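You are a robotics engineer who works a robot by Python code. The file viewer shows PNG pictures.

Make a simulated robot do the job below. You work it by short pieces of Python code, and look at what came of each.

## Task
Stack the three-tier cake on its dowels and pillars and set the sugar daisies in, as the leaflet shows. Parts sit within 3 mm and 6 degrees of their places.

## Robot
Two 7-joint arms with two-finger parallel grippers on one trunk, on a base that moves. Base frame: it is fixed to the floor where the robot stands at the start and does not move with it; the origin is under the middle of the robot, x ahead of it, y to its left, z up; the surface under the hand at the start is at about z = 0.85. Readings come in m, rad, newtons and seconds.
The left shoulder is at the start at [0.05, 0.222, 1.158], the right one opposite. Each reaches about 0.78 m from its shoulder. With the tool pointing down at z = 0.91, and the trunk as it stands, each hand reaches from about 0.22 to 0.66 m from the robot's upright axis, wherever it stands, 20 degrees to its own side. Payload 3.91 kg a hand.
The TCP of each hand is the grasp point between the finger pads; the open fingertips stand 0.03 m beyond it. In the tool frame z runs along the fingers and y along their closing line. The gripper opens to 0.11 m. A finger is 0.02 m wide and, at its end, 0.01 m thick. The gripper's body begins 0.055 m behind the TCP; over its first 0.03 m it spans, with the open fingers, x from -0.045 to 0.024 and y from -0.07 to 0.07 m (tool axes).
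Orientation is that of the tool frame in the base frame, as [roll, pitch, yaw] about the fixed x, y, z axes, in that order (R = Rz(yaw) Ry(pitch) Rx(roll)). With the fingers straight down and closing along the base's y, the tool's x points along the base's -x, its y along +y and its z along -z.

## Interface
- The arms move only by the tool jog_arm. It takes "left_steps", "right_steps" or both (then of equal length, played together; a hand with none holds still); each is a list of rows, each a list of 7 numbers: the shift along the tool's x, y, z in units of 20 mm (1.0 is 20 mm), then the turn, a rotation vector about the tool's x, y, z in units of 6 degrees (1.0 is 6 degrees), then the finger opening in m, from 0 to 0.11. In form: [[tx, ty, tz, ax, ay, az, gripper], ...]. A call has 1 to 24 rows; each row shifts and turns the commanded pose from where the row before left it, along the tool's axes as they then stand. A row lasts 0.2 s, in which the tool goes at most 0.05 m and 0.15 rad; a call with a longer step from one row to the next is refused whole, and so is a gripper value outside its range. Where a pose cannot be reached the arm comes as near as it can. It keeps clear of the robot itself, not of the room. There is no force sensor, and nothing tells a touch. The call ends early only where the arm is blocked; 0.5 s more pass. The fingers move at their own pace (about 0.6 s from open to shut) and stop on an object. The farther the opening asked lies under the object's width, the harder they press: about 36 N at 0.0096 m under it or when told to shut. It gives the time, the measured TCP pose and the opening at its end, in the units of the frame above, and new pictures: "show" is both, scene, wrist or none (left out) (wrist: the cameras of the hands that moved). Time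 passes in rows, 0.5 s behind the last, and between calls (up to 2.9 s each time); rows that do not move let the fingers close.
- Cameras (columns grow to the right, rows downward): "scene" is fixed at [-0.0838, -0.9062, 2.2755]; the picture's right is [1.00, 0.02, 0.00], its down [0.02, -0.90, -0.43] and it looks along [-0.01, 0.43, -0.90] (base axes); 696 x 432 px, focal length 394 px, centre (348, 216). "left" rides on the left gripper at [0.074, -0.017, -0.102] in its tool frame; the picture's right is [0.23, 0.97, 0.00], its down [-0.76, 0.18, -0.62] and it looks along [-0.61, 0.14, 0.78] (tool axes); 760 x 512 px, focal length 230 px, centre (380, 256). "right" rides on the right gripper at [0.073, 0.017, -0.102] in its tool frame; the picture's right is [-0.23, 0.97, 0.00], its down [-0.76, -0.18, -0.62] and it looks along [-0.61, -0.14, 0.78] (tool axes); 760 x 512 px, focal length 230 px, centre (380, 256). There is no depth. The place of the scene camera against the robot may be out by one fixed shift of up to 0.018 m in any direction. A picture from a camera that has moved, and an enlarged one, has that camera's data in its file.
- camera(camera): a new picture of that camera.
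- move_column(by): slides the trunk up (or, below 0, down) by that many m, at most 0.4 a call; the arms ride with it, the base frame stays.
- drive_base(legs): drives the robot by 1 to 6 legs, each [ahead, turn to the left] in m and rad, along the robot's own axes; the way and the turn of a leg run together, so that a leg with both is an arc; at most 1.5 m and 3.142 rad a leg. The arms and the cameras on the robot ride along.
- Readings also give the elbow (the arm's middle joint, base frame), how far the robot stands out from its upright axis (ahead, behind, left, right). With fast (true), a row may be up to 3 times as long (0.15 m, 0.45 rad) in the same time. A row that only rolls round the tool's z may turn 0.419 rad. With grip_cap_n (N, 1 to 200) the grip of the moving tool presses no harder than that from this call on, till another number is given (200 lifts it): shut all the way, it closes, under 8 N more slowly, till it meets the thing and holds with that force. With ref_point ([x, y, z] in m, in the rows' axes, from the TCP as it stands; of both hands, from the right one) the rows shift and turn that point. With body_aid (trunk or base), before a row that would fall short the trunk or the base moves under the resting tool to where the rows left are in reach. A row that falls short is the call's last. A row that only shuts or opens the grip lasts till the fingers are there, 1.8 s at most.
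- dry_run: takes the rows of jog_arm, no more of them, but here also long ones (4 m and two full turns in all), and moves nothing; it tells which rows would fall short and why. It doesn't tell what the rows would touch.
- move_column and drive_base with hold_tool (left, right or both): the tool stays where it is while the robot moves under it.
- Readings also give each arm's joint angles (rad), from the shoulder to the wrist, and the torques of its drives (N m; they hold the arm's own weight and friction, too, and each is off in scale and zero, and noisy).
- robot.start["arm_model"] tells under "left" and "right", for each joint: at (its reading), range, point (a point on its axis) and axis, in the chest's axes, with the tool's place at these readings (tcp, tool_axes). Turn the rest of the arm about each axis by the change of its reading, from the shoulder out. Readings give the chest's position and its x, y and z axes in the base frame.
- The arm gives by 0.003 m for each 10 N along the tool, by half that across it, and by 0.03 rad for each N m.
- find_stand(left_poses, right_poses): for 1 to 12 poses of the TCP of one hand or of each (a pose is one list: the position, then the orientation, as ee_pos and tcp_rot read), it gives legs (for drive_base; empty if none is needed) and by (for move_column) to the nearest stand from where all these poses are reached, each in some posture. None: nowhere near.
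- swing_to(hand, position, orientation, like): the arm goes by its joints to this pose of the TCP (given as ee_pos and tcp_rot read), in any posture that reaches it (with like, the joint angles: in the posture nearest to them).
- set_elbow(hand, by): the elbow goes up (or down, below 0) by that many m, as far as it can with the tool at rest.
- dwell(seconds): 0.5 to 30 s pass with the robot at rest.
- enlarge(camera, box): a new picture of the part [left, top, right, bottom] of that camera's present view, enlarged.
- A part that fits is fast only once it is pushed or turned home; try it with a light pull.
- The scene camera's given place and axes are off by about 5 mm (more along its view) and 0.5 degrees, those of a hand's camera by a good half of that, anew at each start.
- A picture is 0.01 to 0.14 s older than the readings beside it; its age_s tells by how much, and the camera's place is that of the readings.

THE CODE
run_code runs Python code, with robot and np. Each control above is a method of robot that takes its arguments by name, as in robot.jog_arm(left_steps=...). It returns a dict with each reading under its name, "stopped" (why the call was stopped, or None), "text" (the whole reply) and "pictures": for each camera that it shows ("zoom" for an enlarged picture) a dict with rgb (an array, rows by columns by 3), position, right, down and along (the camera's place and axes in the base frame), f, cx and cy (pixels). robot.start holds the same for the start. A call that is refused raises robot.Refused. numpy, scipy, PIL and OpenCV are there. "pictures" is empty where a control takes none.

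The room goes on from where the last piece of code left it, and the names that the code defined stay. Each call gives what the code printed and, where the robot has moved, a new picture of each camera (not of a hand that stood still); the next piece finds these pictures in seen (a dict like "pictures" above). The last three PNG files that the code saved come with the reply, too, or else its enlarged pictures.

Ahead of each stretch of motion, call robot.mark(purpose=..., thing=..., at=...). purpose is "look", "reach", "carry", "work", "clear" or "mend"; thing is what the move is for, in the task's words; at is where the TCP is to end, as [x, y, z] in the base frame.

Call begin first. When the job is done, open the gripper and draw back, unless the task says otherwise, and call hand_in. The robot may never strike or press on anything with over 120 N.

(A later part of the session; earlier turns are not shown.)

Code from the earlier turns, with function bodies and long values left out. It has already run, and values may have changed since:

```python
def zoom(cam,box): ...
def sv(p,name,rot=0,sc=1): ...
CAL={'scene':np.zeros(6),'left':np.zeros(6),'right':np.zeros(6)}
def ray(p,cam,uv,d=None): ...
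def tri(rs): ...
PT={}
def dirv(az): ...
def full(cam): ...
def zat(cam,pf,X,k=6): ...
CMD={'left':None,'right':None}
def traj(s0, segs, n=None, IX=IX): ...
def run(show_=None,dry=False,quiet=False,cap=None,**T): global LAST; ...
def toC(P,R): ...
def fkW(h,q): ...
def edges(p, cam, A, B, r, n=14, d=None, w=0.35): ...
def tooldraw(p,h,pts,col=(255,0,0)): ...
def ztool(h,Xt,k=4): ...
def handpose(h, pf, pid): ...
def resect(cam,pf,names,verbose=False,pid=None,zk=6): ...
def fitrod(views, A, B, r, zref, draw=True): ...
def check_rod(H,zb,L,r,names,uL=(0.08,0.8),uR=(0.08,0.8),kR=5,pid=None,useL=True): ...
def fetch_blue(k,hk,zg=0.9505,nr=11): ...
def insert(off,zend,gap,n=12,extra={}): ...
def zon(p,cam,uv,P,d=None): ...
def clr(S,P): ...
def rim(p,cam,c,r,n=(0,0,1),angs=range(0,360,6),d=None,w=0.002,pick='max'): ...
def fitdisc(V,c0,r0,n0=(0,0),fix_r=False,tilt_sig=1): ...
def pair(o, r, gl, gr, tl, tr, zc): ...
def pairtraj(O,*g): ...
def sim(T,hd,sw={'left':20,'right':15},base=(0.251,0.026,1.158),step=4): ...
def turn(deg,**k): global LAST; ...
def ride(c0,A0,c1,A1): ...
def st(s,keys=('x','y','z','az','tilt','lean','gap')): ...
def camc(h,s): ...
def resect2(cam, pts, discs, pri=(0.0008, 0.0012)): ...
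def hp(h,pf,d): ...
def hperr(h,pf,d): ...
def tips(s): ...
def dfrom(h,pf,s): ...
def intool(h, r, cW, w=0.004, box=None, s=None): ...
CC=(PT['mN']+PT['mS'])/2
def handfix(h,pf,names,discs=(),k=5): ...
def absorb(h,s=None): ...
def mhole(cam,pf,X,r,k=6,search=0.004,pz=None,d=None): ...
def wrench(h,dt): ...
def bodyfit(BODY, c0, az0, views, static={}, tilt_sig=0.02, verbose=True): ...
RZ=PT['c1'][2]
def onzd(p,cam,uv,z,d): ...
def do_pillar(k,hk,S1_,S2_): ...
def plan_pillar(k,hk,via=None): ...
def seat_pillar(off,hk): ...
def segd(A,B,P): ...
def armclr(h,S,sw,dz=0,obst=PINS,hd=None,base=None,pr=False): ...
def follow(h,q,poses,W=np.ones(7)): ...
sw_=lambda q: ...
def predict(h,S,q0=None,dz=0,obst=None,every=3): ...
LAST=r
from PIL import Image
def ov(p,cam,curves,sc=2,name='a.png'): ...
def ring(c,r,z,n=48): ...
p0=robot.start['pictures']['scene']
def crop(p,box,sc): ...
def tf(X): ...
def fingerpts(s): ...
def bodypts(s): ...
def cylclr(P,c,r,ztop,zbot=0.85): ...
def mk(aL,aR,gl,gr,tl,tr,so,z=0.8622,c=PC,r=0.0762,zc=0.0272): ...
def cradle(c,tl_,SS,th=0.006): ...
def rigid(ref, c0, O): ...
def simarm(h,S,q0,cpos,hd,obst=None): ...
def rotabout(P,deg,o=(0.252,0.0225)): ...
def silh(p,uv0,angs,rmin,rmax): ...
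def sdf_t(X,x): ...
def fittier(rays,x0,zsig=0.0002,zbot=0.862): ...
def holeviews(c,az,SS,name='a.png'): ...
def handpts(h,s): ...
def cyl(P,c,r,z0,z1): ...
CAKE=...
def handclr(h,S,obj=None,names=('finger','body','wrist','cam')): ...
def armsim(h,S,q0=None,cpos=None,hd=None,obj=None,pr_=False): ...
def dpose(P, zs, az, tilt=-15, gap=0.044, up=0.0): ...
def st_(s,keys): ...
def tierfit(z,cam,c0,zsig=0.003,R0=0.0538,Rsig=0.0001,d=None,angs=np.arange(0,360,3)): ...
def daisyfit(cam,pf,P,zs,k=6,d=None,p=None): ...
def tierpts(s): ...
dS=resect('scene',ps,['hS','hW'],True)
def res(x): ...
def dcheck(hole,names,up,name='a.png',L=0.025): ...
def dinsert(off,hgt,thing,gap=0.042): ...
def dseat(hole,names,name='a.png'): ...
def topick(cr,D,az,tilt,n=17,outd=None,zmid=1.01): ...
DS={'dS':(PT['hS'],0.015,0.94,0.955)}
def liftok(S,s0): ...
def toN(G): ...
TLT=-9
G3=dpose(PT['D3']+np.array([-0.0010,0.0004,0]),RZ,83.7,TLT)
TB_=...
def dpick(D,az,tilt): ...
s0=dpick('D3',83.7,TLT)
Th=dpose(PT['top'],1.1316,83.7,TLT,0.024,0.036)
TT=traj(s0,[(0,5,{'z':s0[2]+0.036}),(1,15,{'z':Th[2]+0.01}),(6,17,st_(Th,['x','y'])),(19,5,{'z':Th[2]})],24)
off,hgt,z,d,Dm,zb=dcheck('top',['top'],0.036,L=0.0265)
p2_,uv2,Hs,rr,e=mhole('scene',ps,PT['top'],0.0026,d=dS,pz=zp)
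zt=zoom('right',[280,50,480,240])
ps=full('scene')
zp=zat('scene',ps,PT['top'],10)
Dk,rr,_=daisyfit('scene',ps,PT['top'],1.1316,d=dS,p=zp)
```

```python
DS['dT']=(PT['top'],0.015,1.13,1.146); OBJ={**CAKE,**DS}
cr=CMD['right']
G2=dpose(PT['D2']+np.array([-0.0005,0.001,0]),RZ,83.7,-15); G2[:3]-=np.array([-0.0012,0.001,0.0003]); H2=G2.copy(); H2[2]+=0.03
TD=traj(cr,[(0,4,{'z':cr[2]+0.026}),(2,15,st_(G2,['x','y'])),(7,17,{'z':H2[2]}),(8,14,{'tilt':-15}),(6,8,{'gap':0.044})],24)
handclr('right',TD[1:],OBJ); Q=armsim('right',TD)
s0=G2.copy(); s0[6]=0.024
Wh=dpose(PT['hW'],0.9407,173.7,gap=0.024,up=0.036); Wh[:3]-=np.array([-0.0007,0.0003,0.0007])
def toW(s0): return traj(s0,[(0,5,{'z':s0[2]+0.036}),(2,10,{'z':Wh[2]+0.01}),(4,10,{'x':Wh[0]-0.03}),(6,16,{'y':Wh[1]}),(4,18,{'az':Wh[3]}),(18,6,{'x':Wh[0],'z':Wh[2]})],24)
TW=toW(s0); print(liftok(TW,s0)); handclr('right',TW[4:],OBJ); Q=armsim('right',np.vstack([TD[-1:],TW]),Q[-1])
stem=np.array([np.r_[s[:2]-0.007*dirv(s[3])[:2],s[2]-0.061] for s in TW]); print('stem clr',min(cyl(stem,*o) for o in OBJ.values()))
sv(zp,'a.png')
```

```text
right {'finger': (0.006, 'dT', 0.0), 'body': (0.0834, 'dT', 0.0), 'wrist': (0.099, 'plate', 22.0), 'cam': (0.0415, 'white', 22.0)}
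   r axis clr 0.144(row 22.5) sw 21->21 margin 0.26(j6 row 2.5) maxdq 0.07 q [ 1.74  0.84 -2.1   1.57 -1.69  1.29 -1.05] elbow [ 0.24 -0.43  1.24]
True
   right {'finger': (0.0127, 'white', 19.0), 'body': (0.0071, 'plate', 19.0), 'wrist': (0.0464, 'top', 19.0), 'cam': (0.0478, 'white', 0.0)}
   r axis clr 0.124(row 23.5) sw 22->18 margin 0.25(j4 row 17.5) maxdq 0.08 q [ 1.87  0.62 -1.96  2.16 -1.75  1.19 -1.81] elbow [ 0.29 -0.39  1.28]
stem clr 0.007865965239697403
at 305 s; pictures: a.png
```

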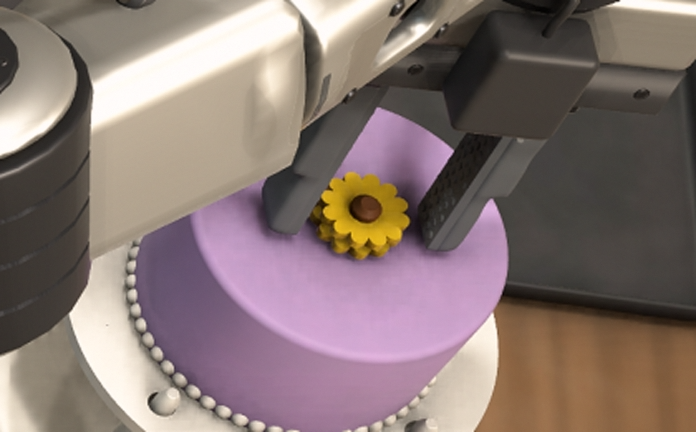

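```python
assert run(right=TD,dry=True)
robot.mark(purpose='reach',thing='sugar daisy',at=[float(v) for v in G2[:3]])
run(right=TD)
s0=dpick('D2',83.7,-15)
TW=toW(s0); assert liftok(TW,s0) and run(right=TW,dry=True)
robot.mark(purpose='carry',thing='sugar daisy (west hole)',at=[float(v) for v in Wh[:3]])
run(right=TW)
off,hgt,z,d,Dm,zb=dcheck('hW',['hW'],0.036,L=0.0265)
ps=full('scene'); zp=zat('scene',ps,PT['hW'],10); sv(zp,'b.png')
pl=full('left'); zl=zat('left',pl,PT['hW']+[0,0,0.02],6); sv(zl,'c.png')
```

```text
dry 24 every row is in reach
t310.3 right cmd [  0.4896  -0.4107   0.9439  83.7    -15.       0.       0.044 ] err mm [0.1 1.2 1.3] deg [-0.11  0.27 -0.09] gap 0.0435 q [ 1.75  0.84 -2.11  1.57 -1.68  1.29 -1.05] chestz 1.2104
D2 [-0.776  -0.0328] 0.00492948036929559 bias [-0.2016  1.3549  0.8801]
t312.3 right cmd [  0.4883  -0.4121   0.9135  83.7    -15.       0.       0.024 ] err mm [-0.9 -0.7 -0.3] deg [-0.11  0.27 -0.09] gap 0.028 q [ 1.69  0.83 -2.12  1.54 -1.72  1.23 -1.04] chestz 1.2104
dry 24 every row is in reach
t317.4 right cmd [  0.4707  -0.157    1.0096 173.7    -15.       0.       0.024 ] err mm [ 1.  -0.3  1.2] deg [-0.15 -0.07 -0.26] gap 0.028 q [ 1.87  0.63 -1.96  2.16 -1.74  1.19 -1.82] chestz 1.2108
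right ['hW'] d [ 0.331   0.7477  0.2356 -0.2957  0.1272  0.0392] rms 0.05
right true-cmd [-0.87  0.73  2.46 -0.13 -0.01 -0.1 ]
head underside above surface mm 37.8 offset mm [-0.61  0.22] in hand mm [-0.45 -0.21] brown r 0.0049 hole r 0.0028
at 317 s; pictures: scene, right, a.png, b.png, c.png
```

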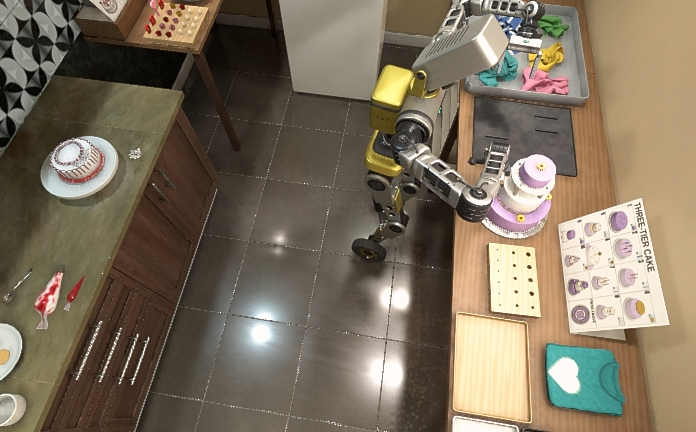

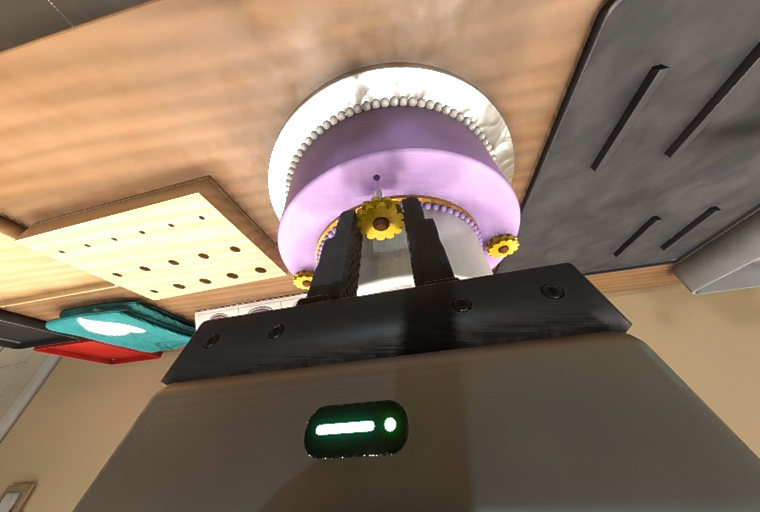

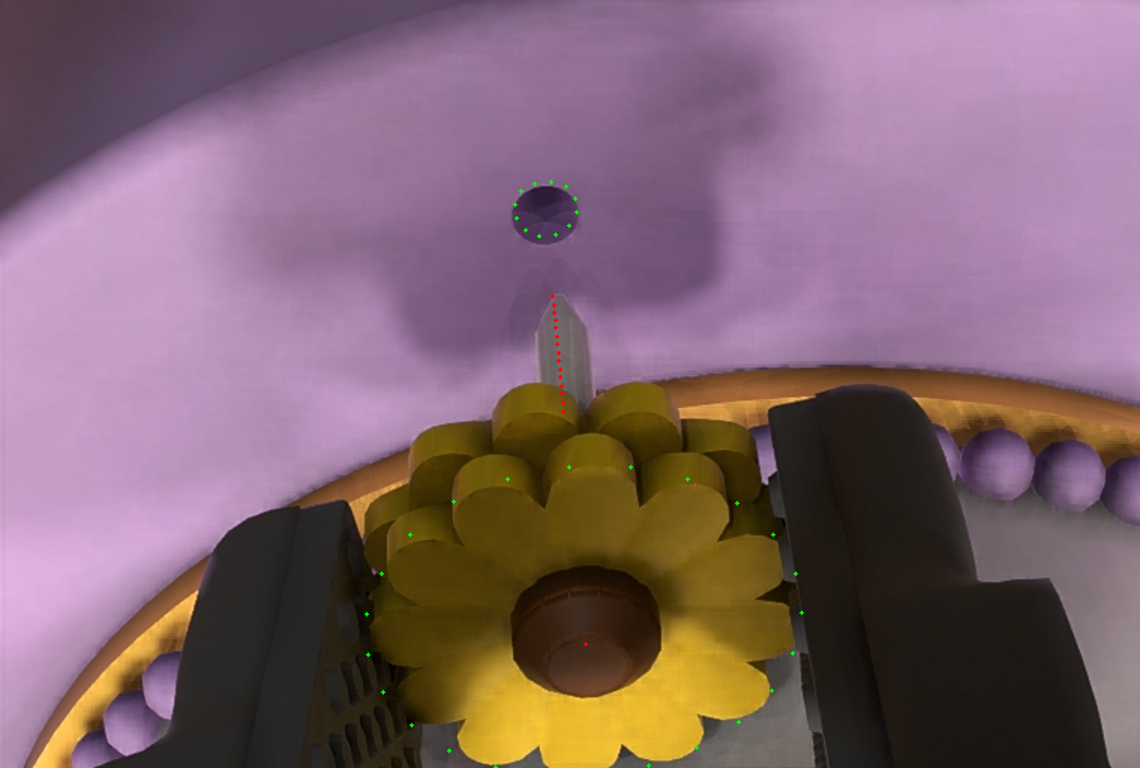

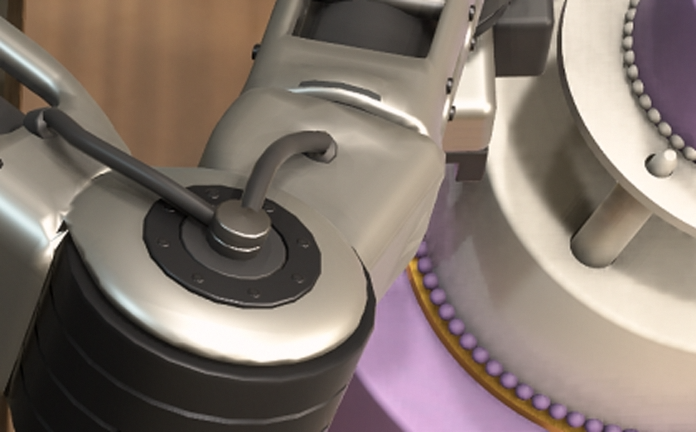

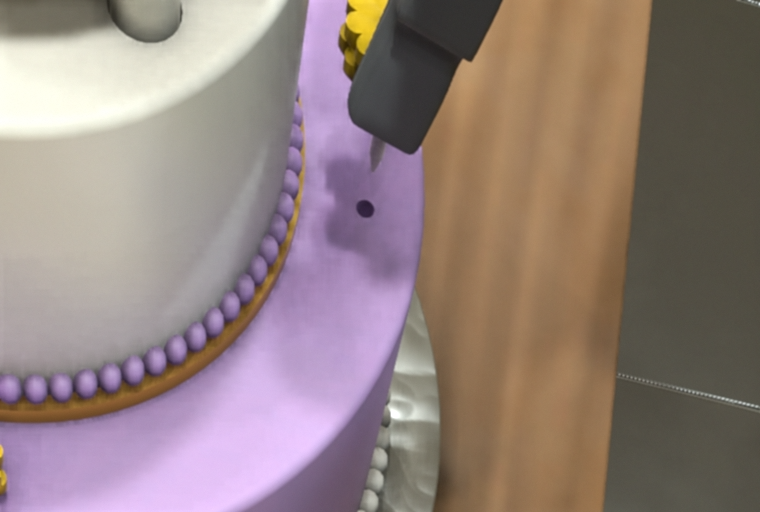

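```python
dL=resect('left',pl,['hW'],True)
ra,rb=ray(z,'right',(559/1.5,295/1.5),d),ray(zl,'left',(373,170),dL); Xt=tri([ra,rb])
Hh=tri([ray(z,'right',(545.5/1.5,215/1.5),d),ray(zl,'left',(365,209),dL)]); dt=Xt-Hh; print('tip - hole mm',dt*1e3,Hh)
assert np.linalg.norm(dt[:2])<0.002 and 0.008<dt[2]<0.014
o2=0.5*(dt[:2]+off); h2=0.5*(hgt+dt[2]+0.026)-0.0003; print(o2*1e3,h2)
dinsert(o2,h2,'sugar daisy (west hole)')
dseat('hW',[])
pl=full('left'); sv(zat('left',pl,PT['hW']+[0,0,0.01],6),'b.png')
```

```text
left ['hW'] d [ 0.3858  0.6513  0.5968 -1.1365  0.3155  0.3513] rms 0.11
tip - hole mm [-0.0973  0.4733 11.3553] [ 0.477  -0.1575  0.9406]
[-0.3559  0.3483] 0.037268910496976566
t319.9 right cmd [  0.4711  -0.1574   0.9721 173.7    -15.       0.       0.042 ] err mm [-0.6  0.2  1.7] deg [-0.15 -0.07 -0.26] gap 0.0418 q [ 1.78  0.61 -2.    2.14 -1.86  1.15 -1.78] chestz 1.2108
right [] d [0. 0. 0. 0. 0. 0.] rms 0.00
seated daisy - hole mm [-1.76 -0.37] brown r 0.0051
at 320 s; pictures: scene, right, a.png, b.png
```

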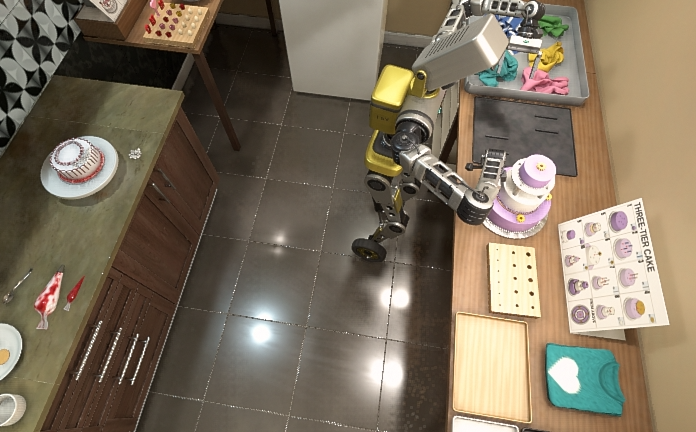

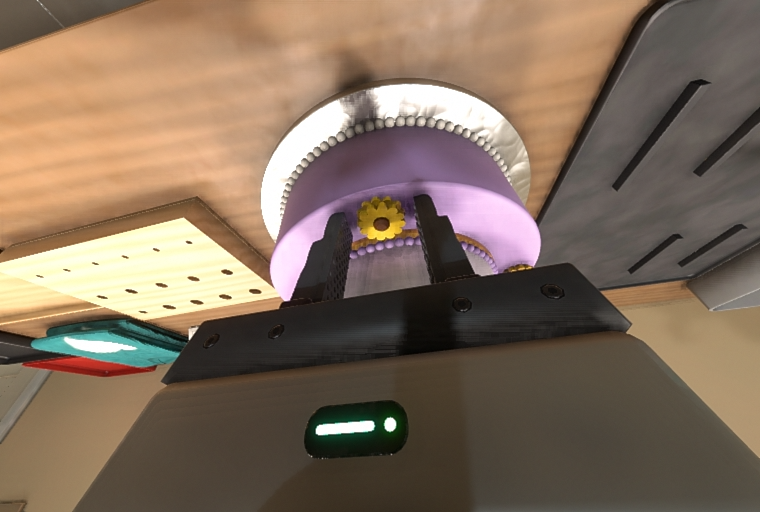

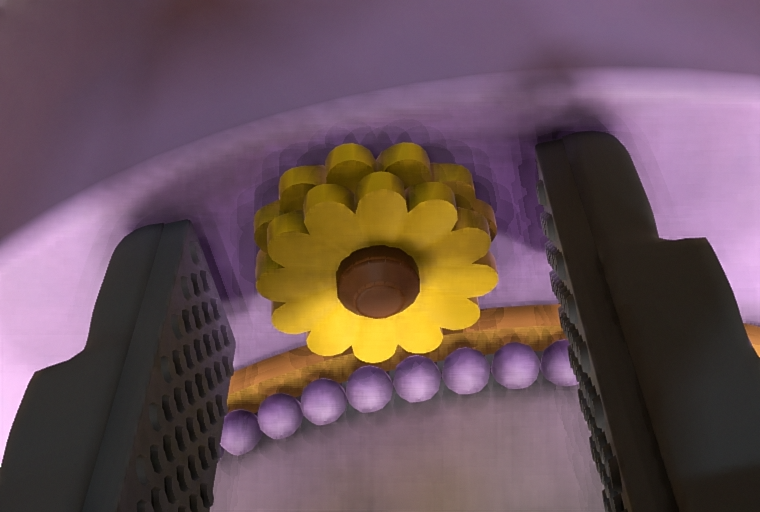

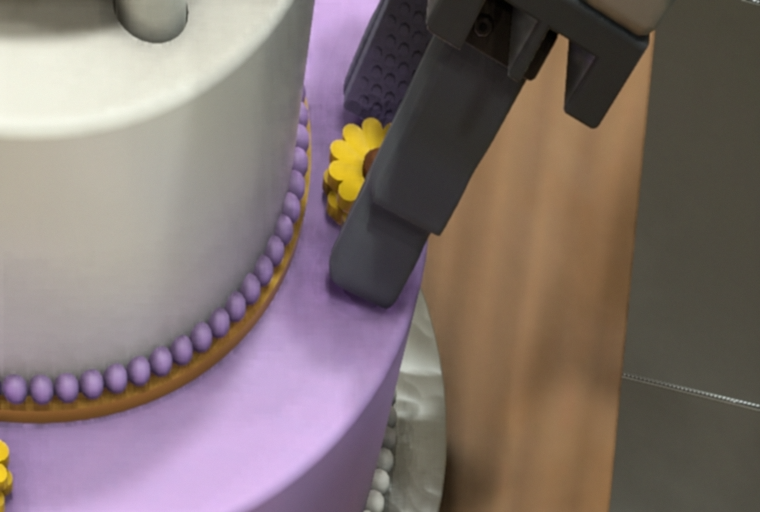

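```python
DS['dW']=(PT['hW'],0.015,0.94,0.955); OBJ={**CAKE,**DS}
cr=CMD['right']
TO=traj(cr,[(0,4,{'z':cr[2]+0.028}),(0,7,{'x':cr[0]-0.05}),(3,13,{'x':0.33,'y':-0.41,'z':1.05}),(5,10,{'gap':0.09})],16)
handclr('right',TO[1:],OBJ); armsim('right',TO)
assert run(right=TO,dry=True)
robot.mark(purpose='clear',thing='finished cake',at=[float(v) for v in TO[-1][:3]])
run(right=TO)
ps=full('scene'); pr=full('right'); pl=full('left')
zs_=zoom('scene',[465,145,580,245]); sv(zs_,'a.png',0,2)
zr=zat('right',pr,np.r_[CC[:2],1.0],2); sv(zr,'b.png',0,2)
zl=zat('left',pl,np.r_[CC[:2],0.95],4); sv(zl,'c.png',0,2)
```

```text
right {'finger': (0.0057, 'dW', 0.0), 'body': (0.0212, 'plate', 0.0), 'wrist': (0.0463, 'plate', 0.0), 'cam': (0.1249, 'plate', 0.0)}
   r axis clr 0.118(row 0.0) sw 18->-7 margin 0.09(j4 row 7.0) maxdq 0.16 q [ 2.14  1.7  -2.01  2.21 -1.63  1.46 -2.86] elbow [-0.   -0.44  1.19]
dry 16 every row is in reach
t323.4 right cmd [  0.33  -0.41   1.05 173.7  -15.     0.     0.09] err mm [-1.6 -0.9  0.6] deg [ 0.14 -0.13 -0.38] gap 0.089 q [ 2.1   1.71 -1.96  2.2  -1.61  1.46 -2.87] chestz 1.2093
at 323 s; pictures: scene, right, a.png, b.png, c.png
```

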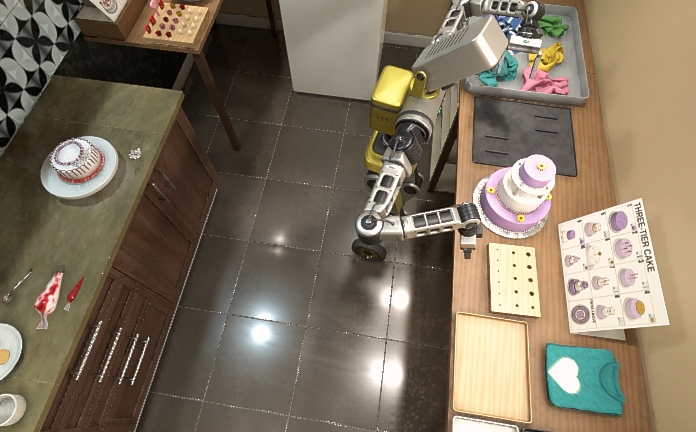

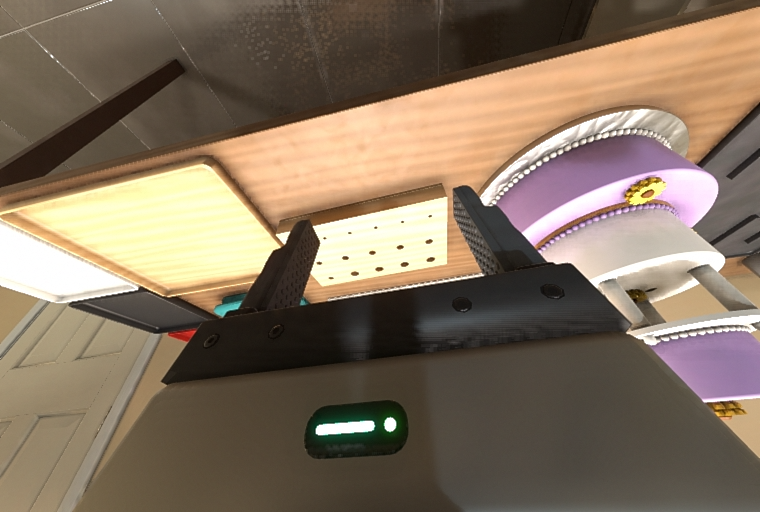

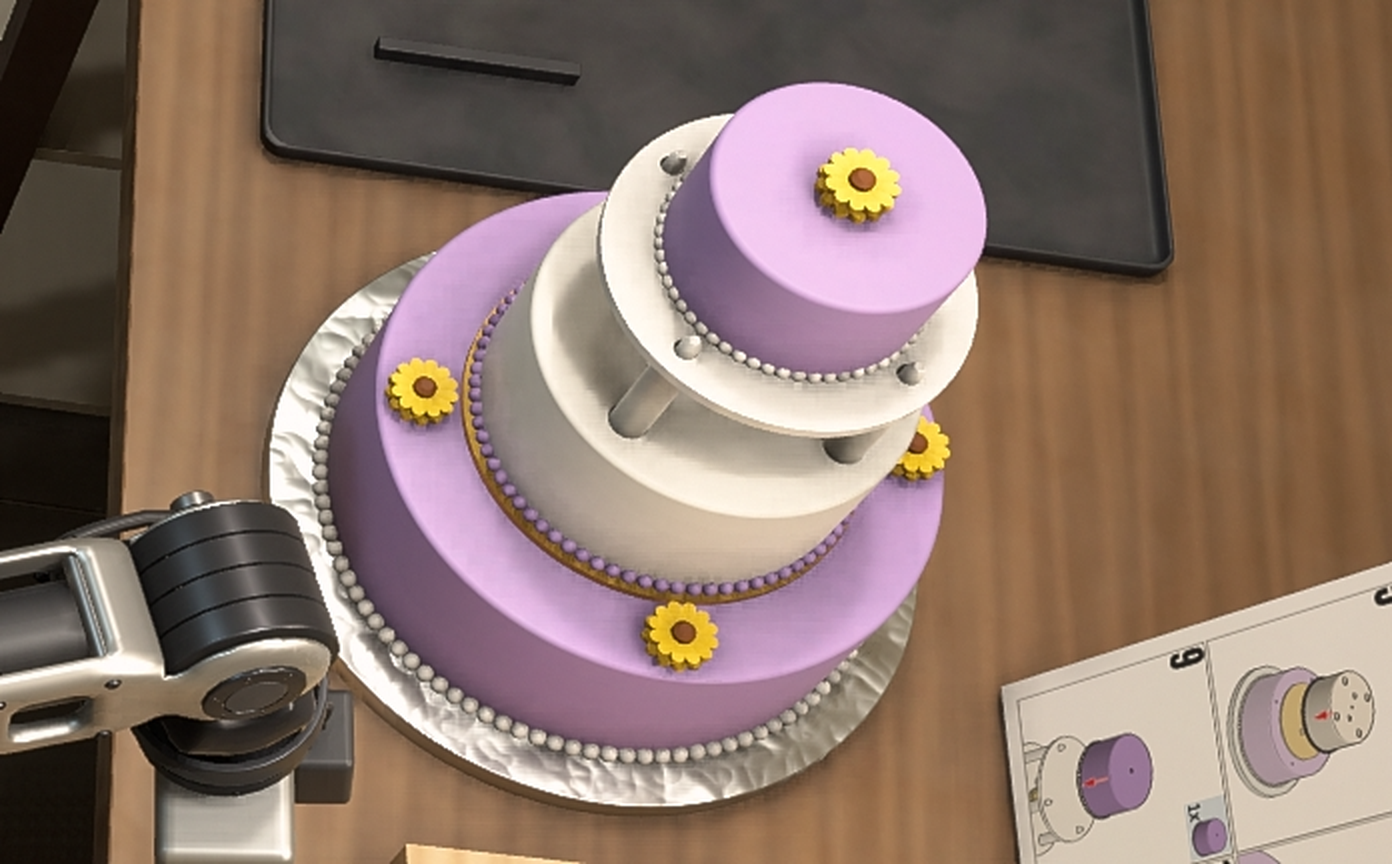

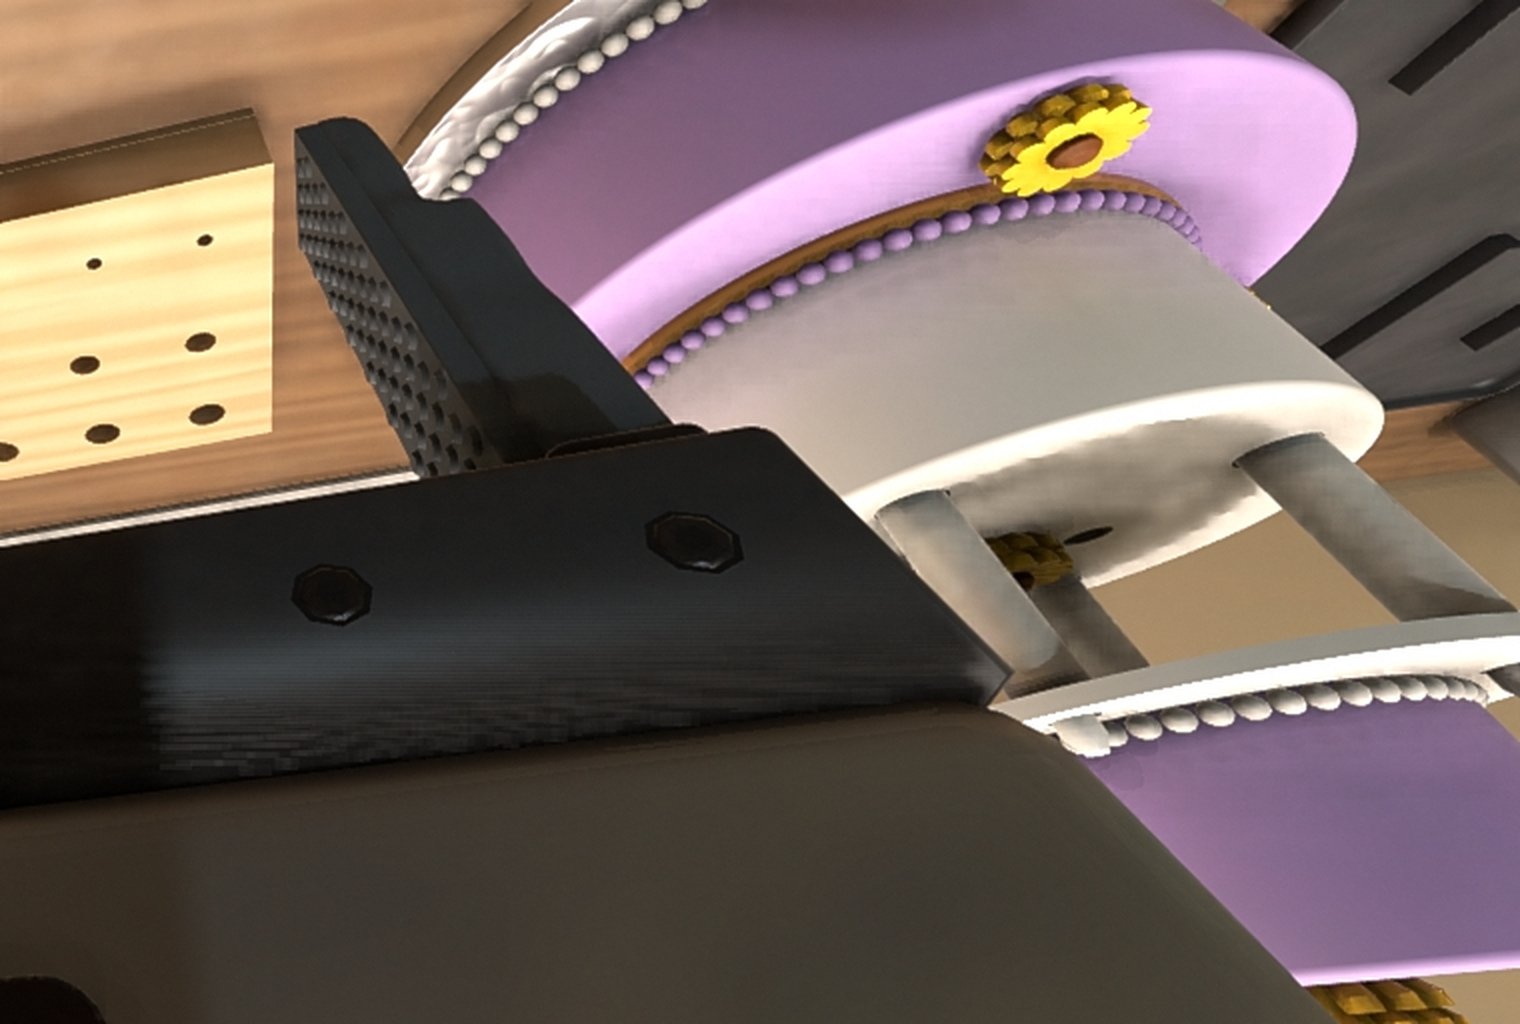

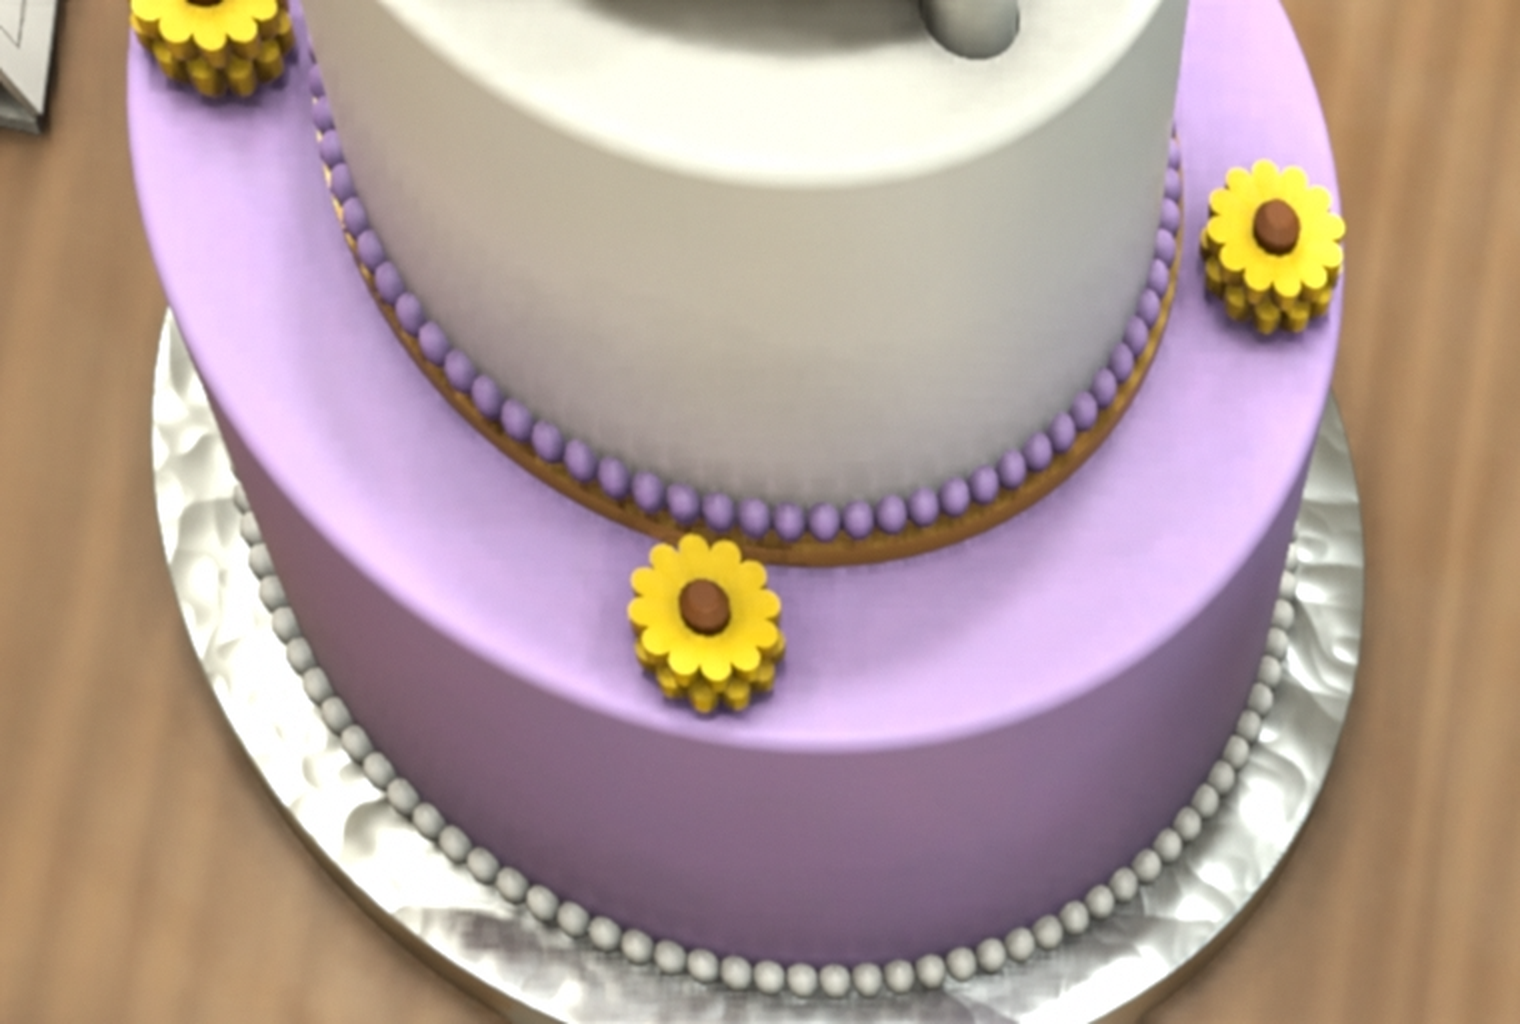

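```python
for k in ('hS','hW','hE','top'):
    Dk,rr,_=daisyfit('scene',ps,PT[k],PT[k][2],d=dS); print(k,'scene',np.round((Dk-PT[k])[:2]*1e3,2))
for k in ('hN','hW'):
    Dk,rr,_=daisyfit('left',pl,PT[k],PT[k][2],d=dL); print(k,'left',np.round((Dk-PT[k])[:2]*1e3,2))
Dk,rr,_=daisyfit('scene',p0,PT['D6'],RZ,d=dS,p=p0) if False else (None,None,None)
zt=zat('scene',ps,PT['top'],8)
x,U,e=tierfit(zt,'scene',PT['top'],zsig=0.0003,d=dS,angs=np.arange(-150,20,3)); print('top tier - cake axis mm',(x[:2]-CC[:2])*1e3)
a=crop(p0,[430,0,696,432],3); b=crop(ps,[430,0,696,432],3); Image.fromarray(np.hstack([a,b])).save('a.png')
sv(zoom('scene',[560,262,650,330]),'b.png',0,2)
zr=zat('right',pr,np.r_[CC[:2],1.11],4); sv(zr,'c.png',0,1)
```

```text
hS scene [-0.64 -1.13]
hW scene [-1.06 -1.22]
hE scene [ 0.47 -0.76]
top scene [-0.59 -1.21]
hN left [0.12 0.94]
hW left [-0.39  0.47]
tier [ 0.5826 -0.1696  0.0539  0.0025  1.1316] +- [0.18 0.22 0.06 0.28 0.28] n 57 inl 54
top tier - cake axis mm [-0.8598  0.3742]
at 323 s; pictures: a.png, b.png, c.png
```

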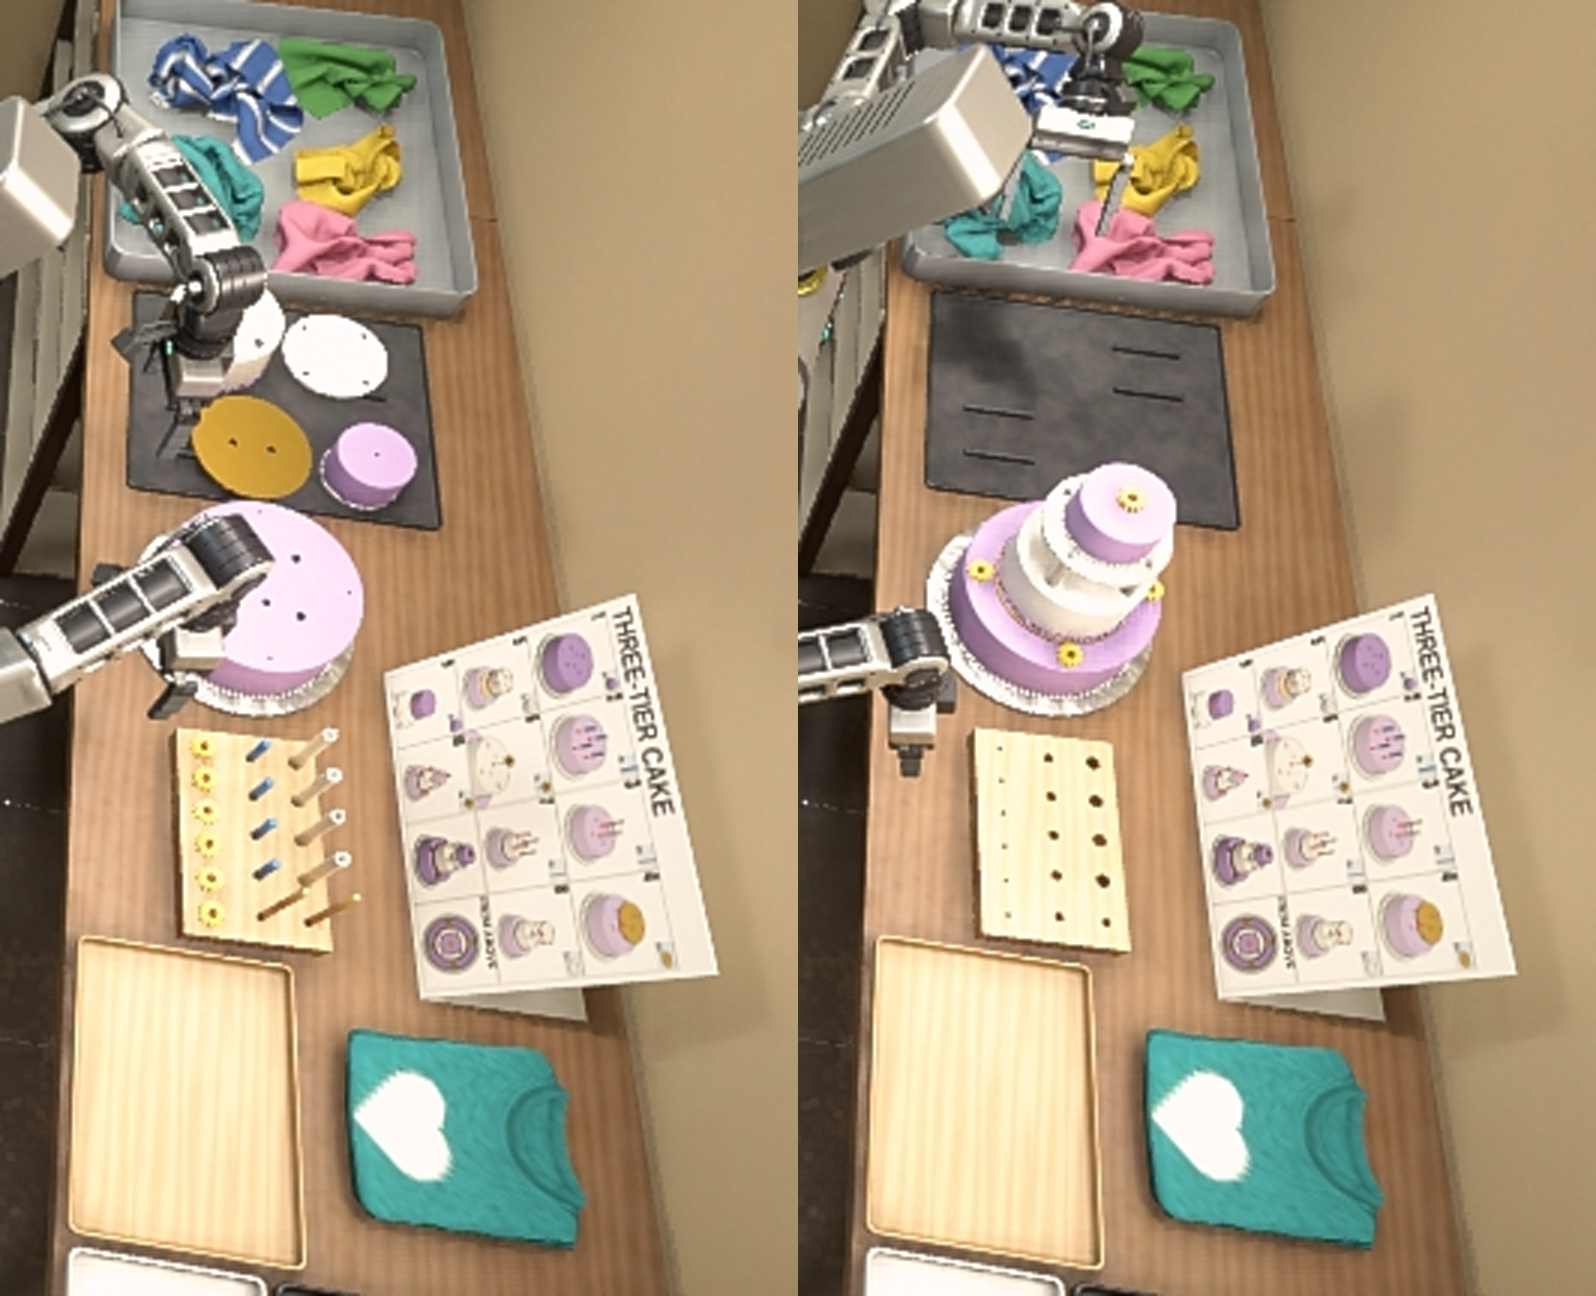

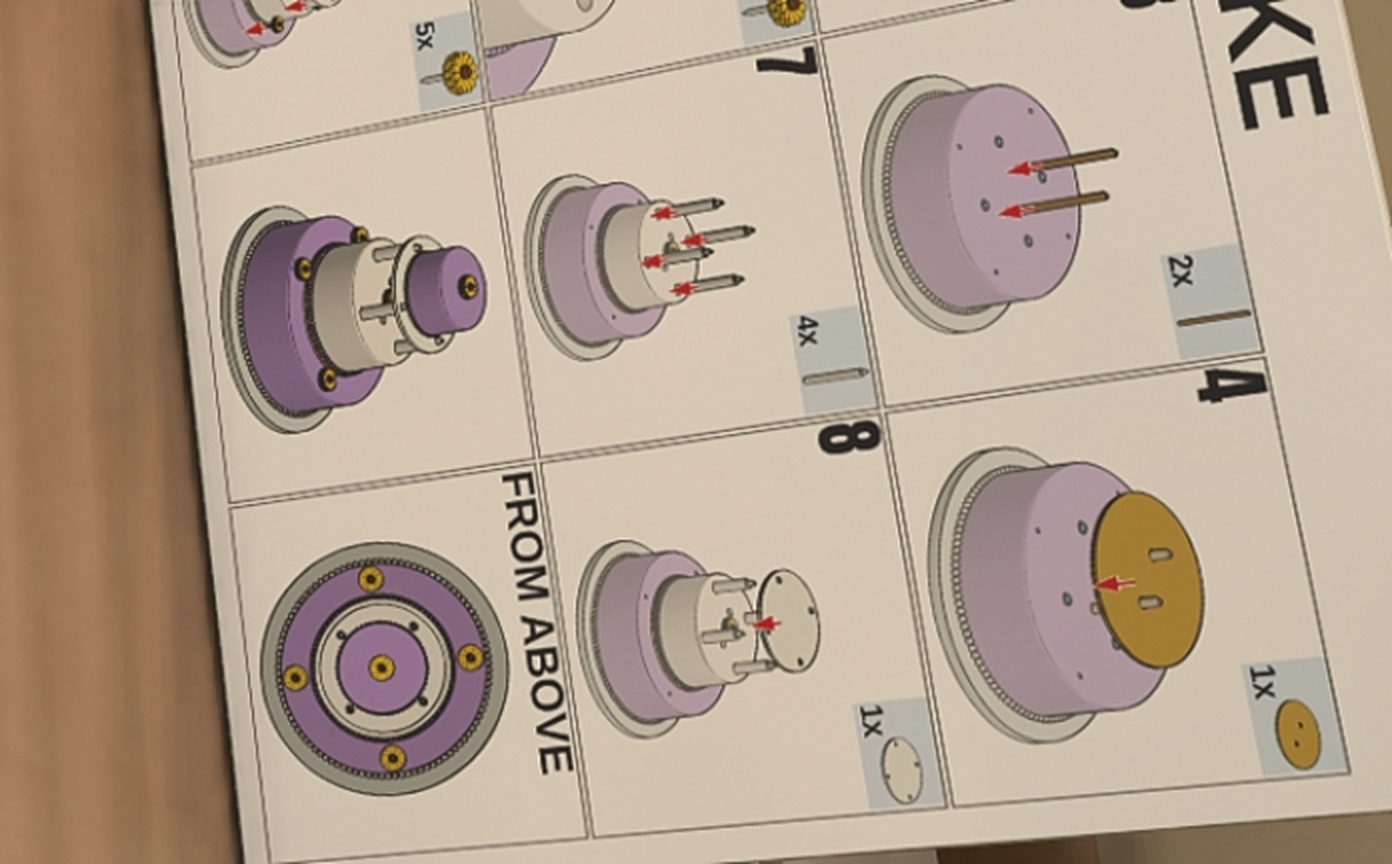

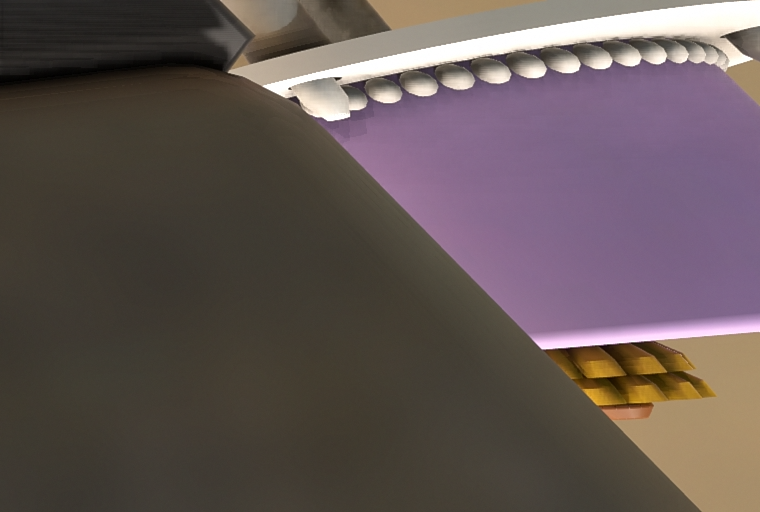

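Request:
hand_in()

```text
Handed in.
```

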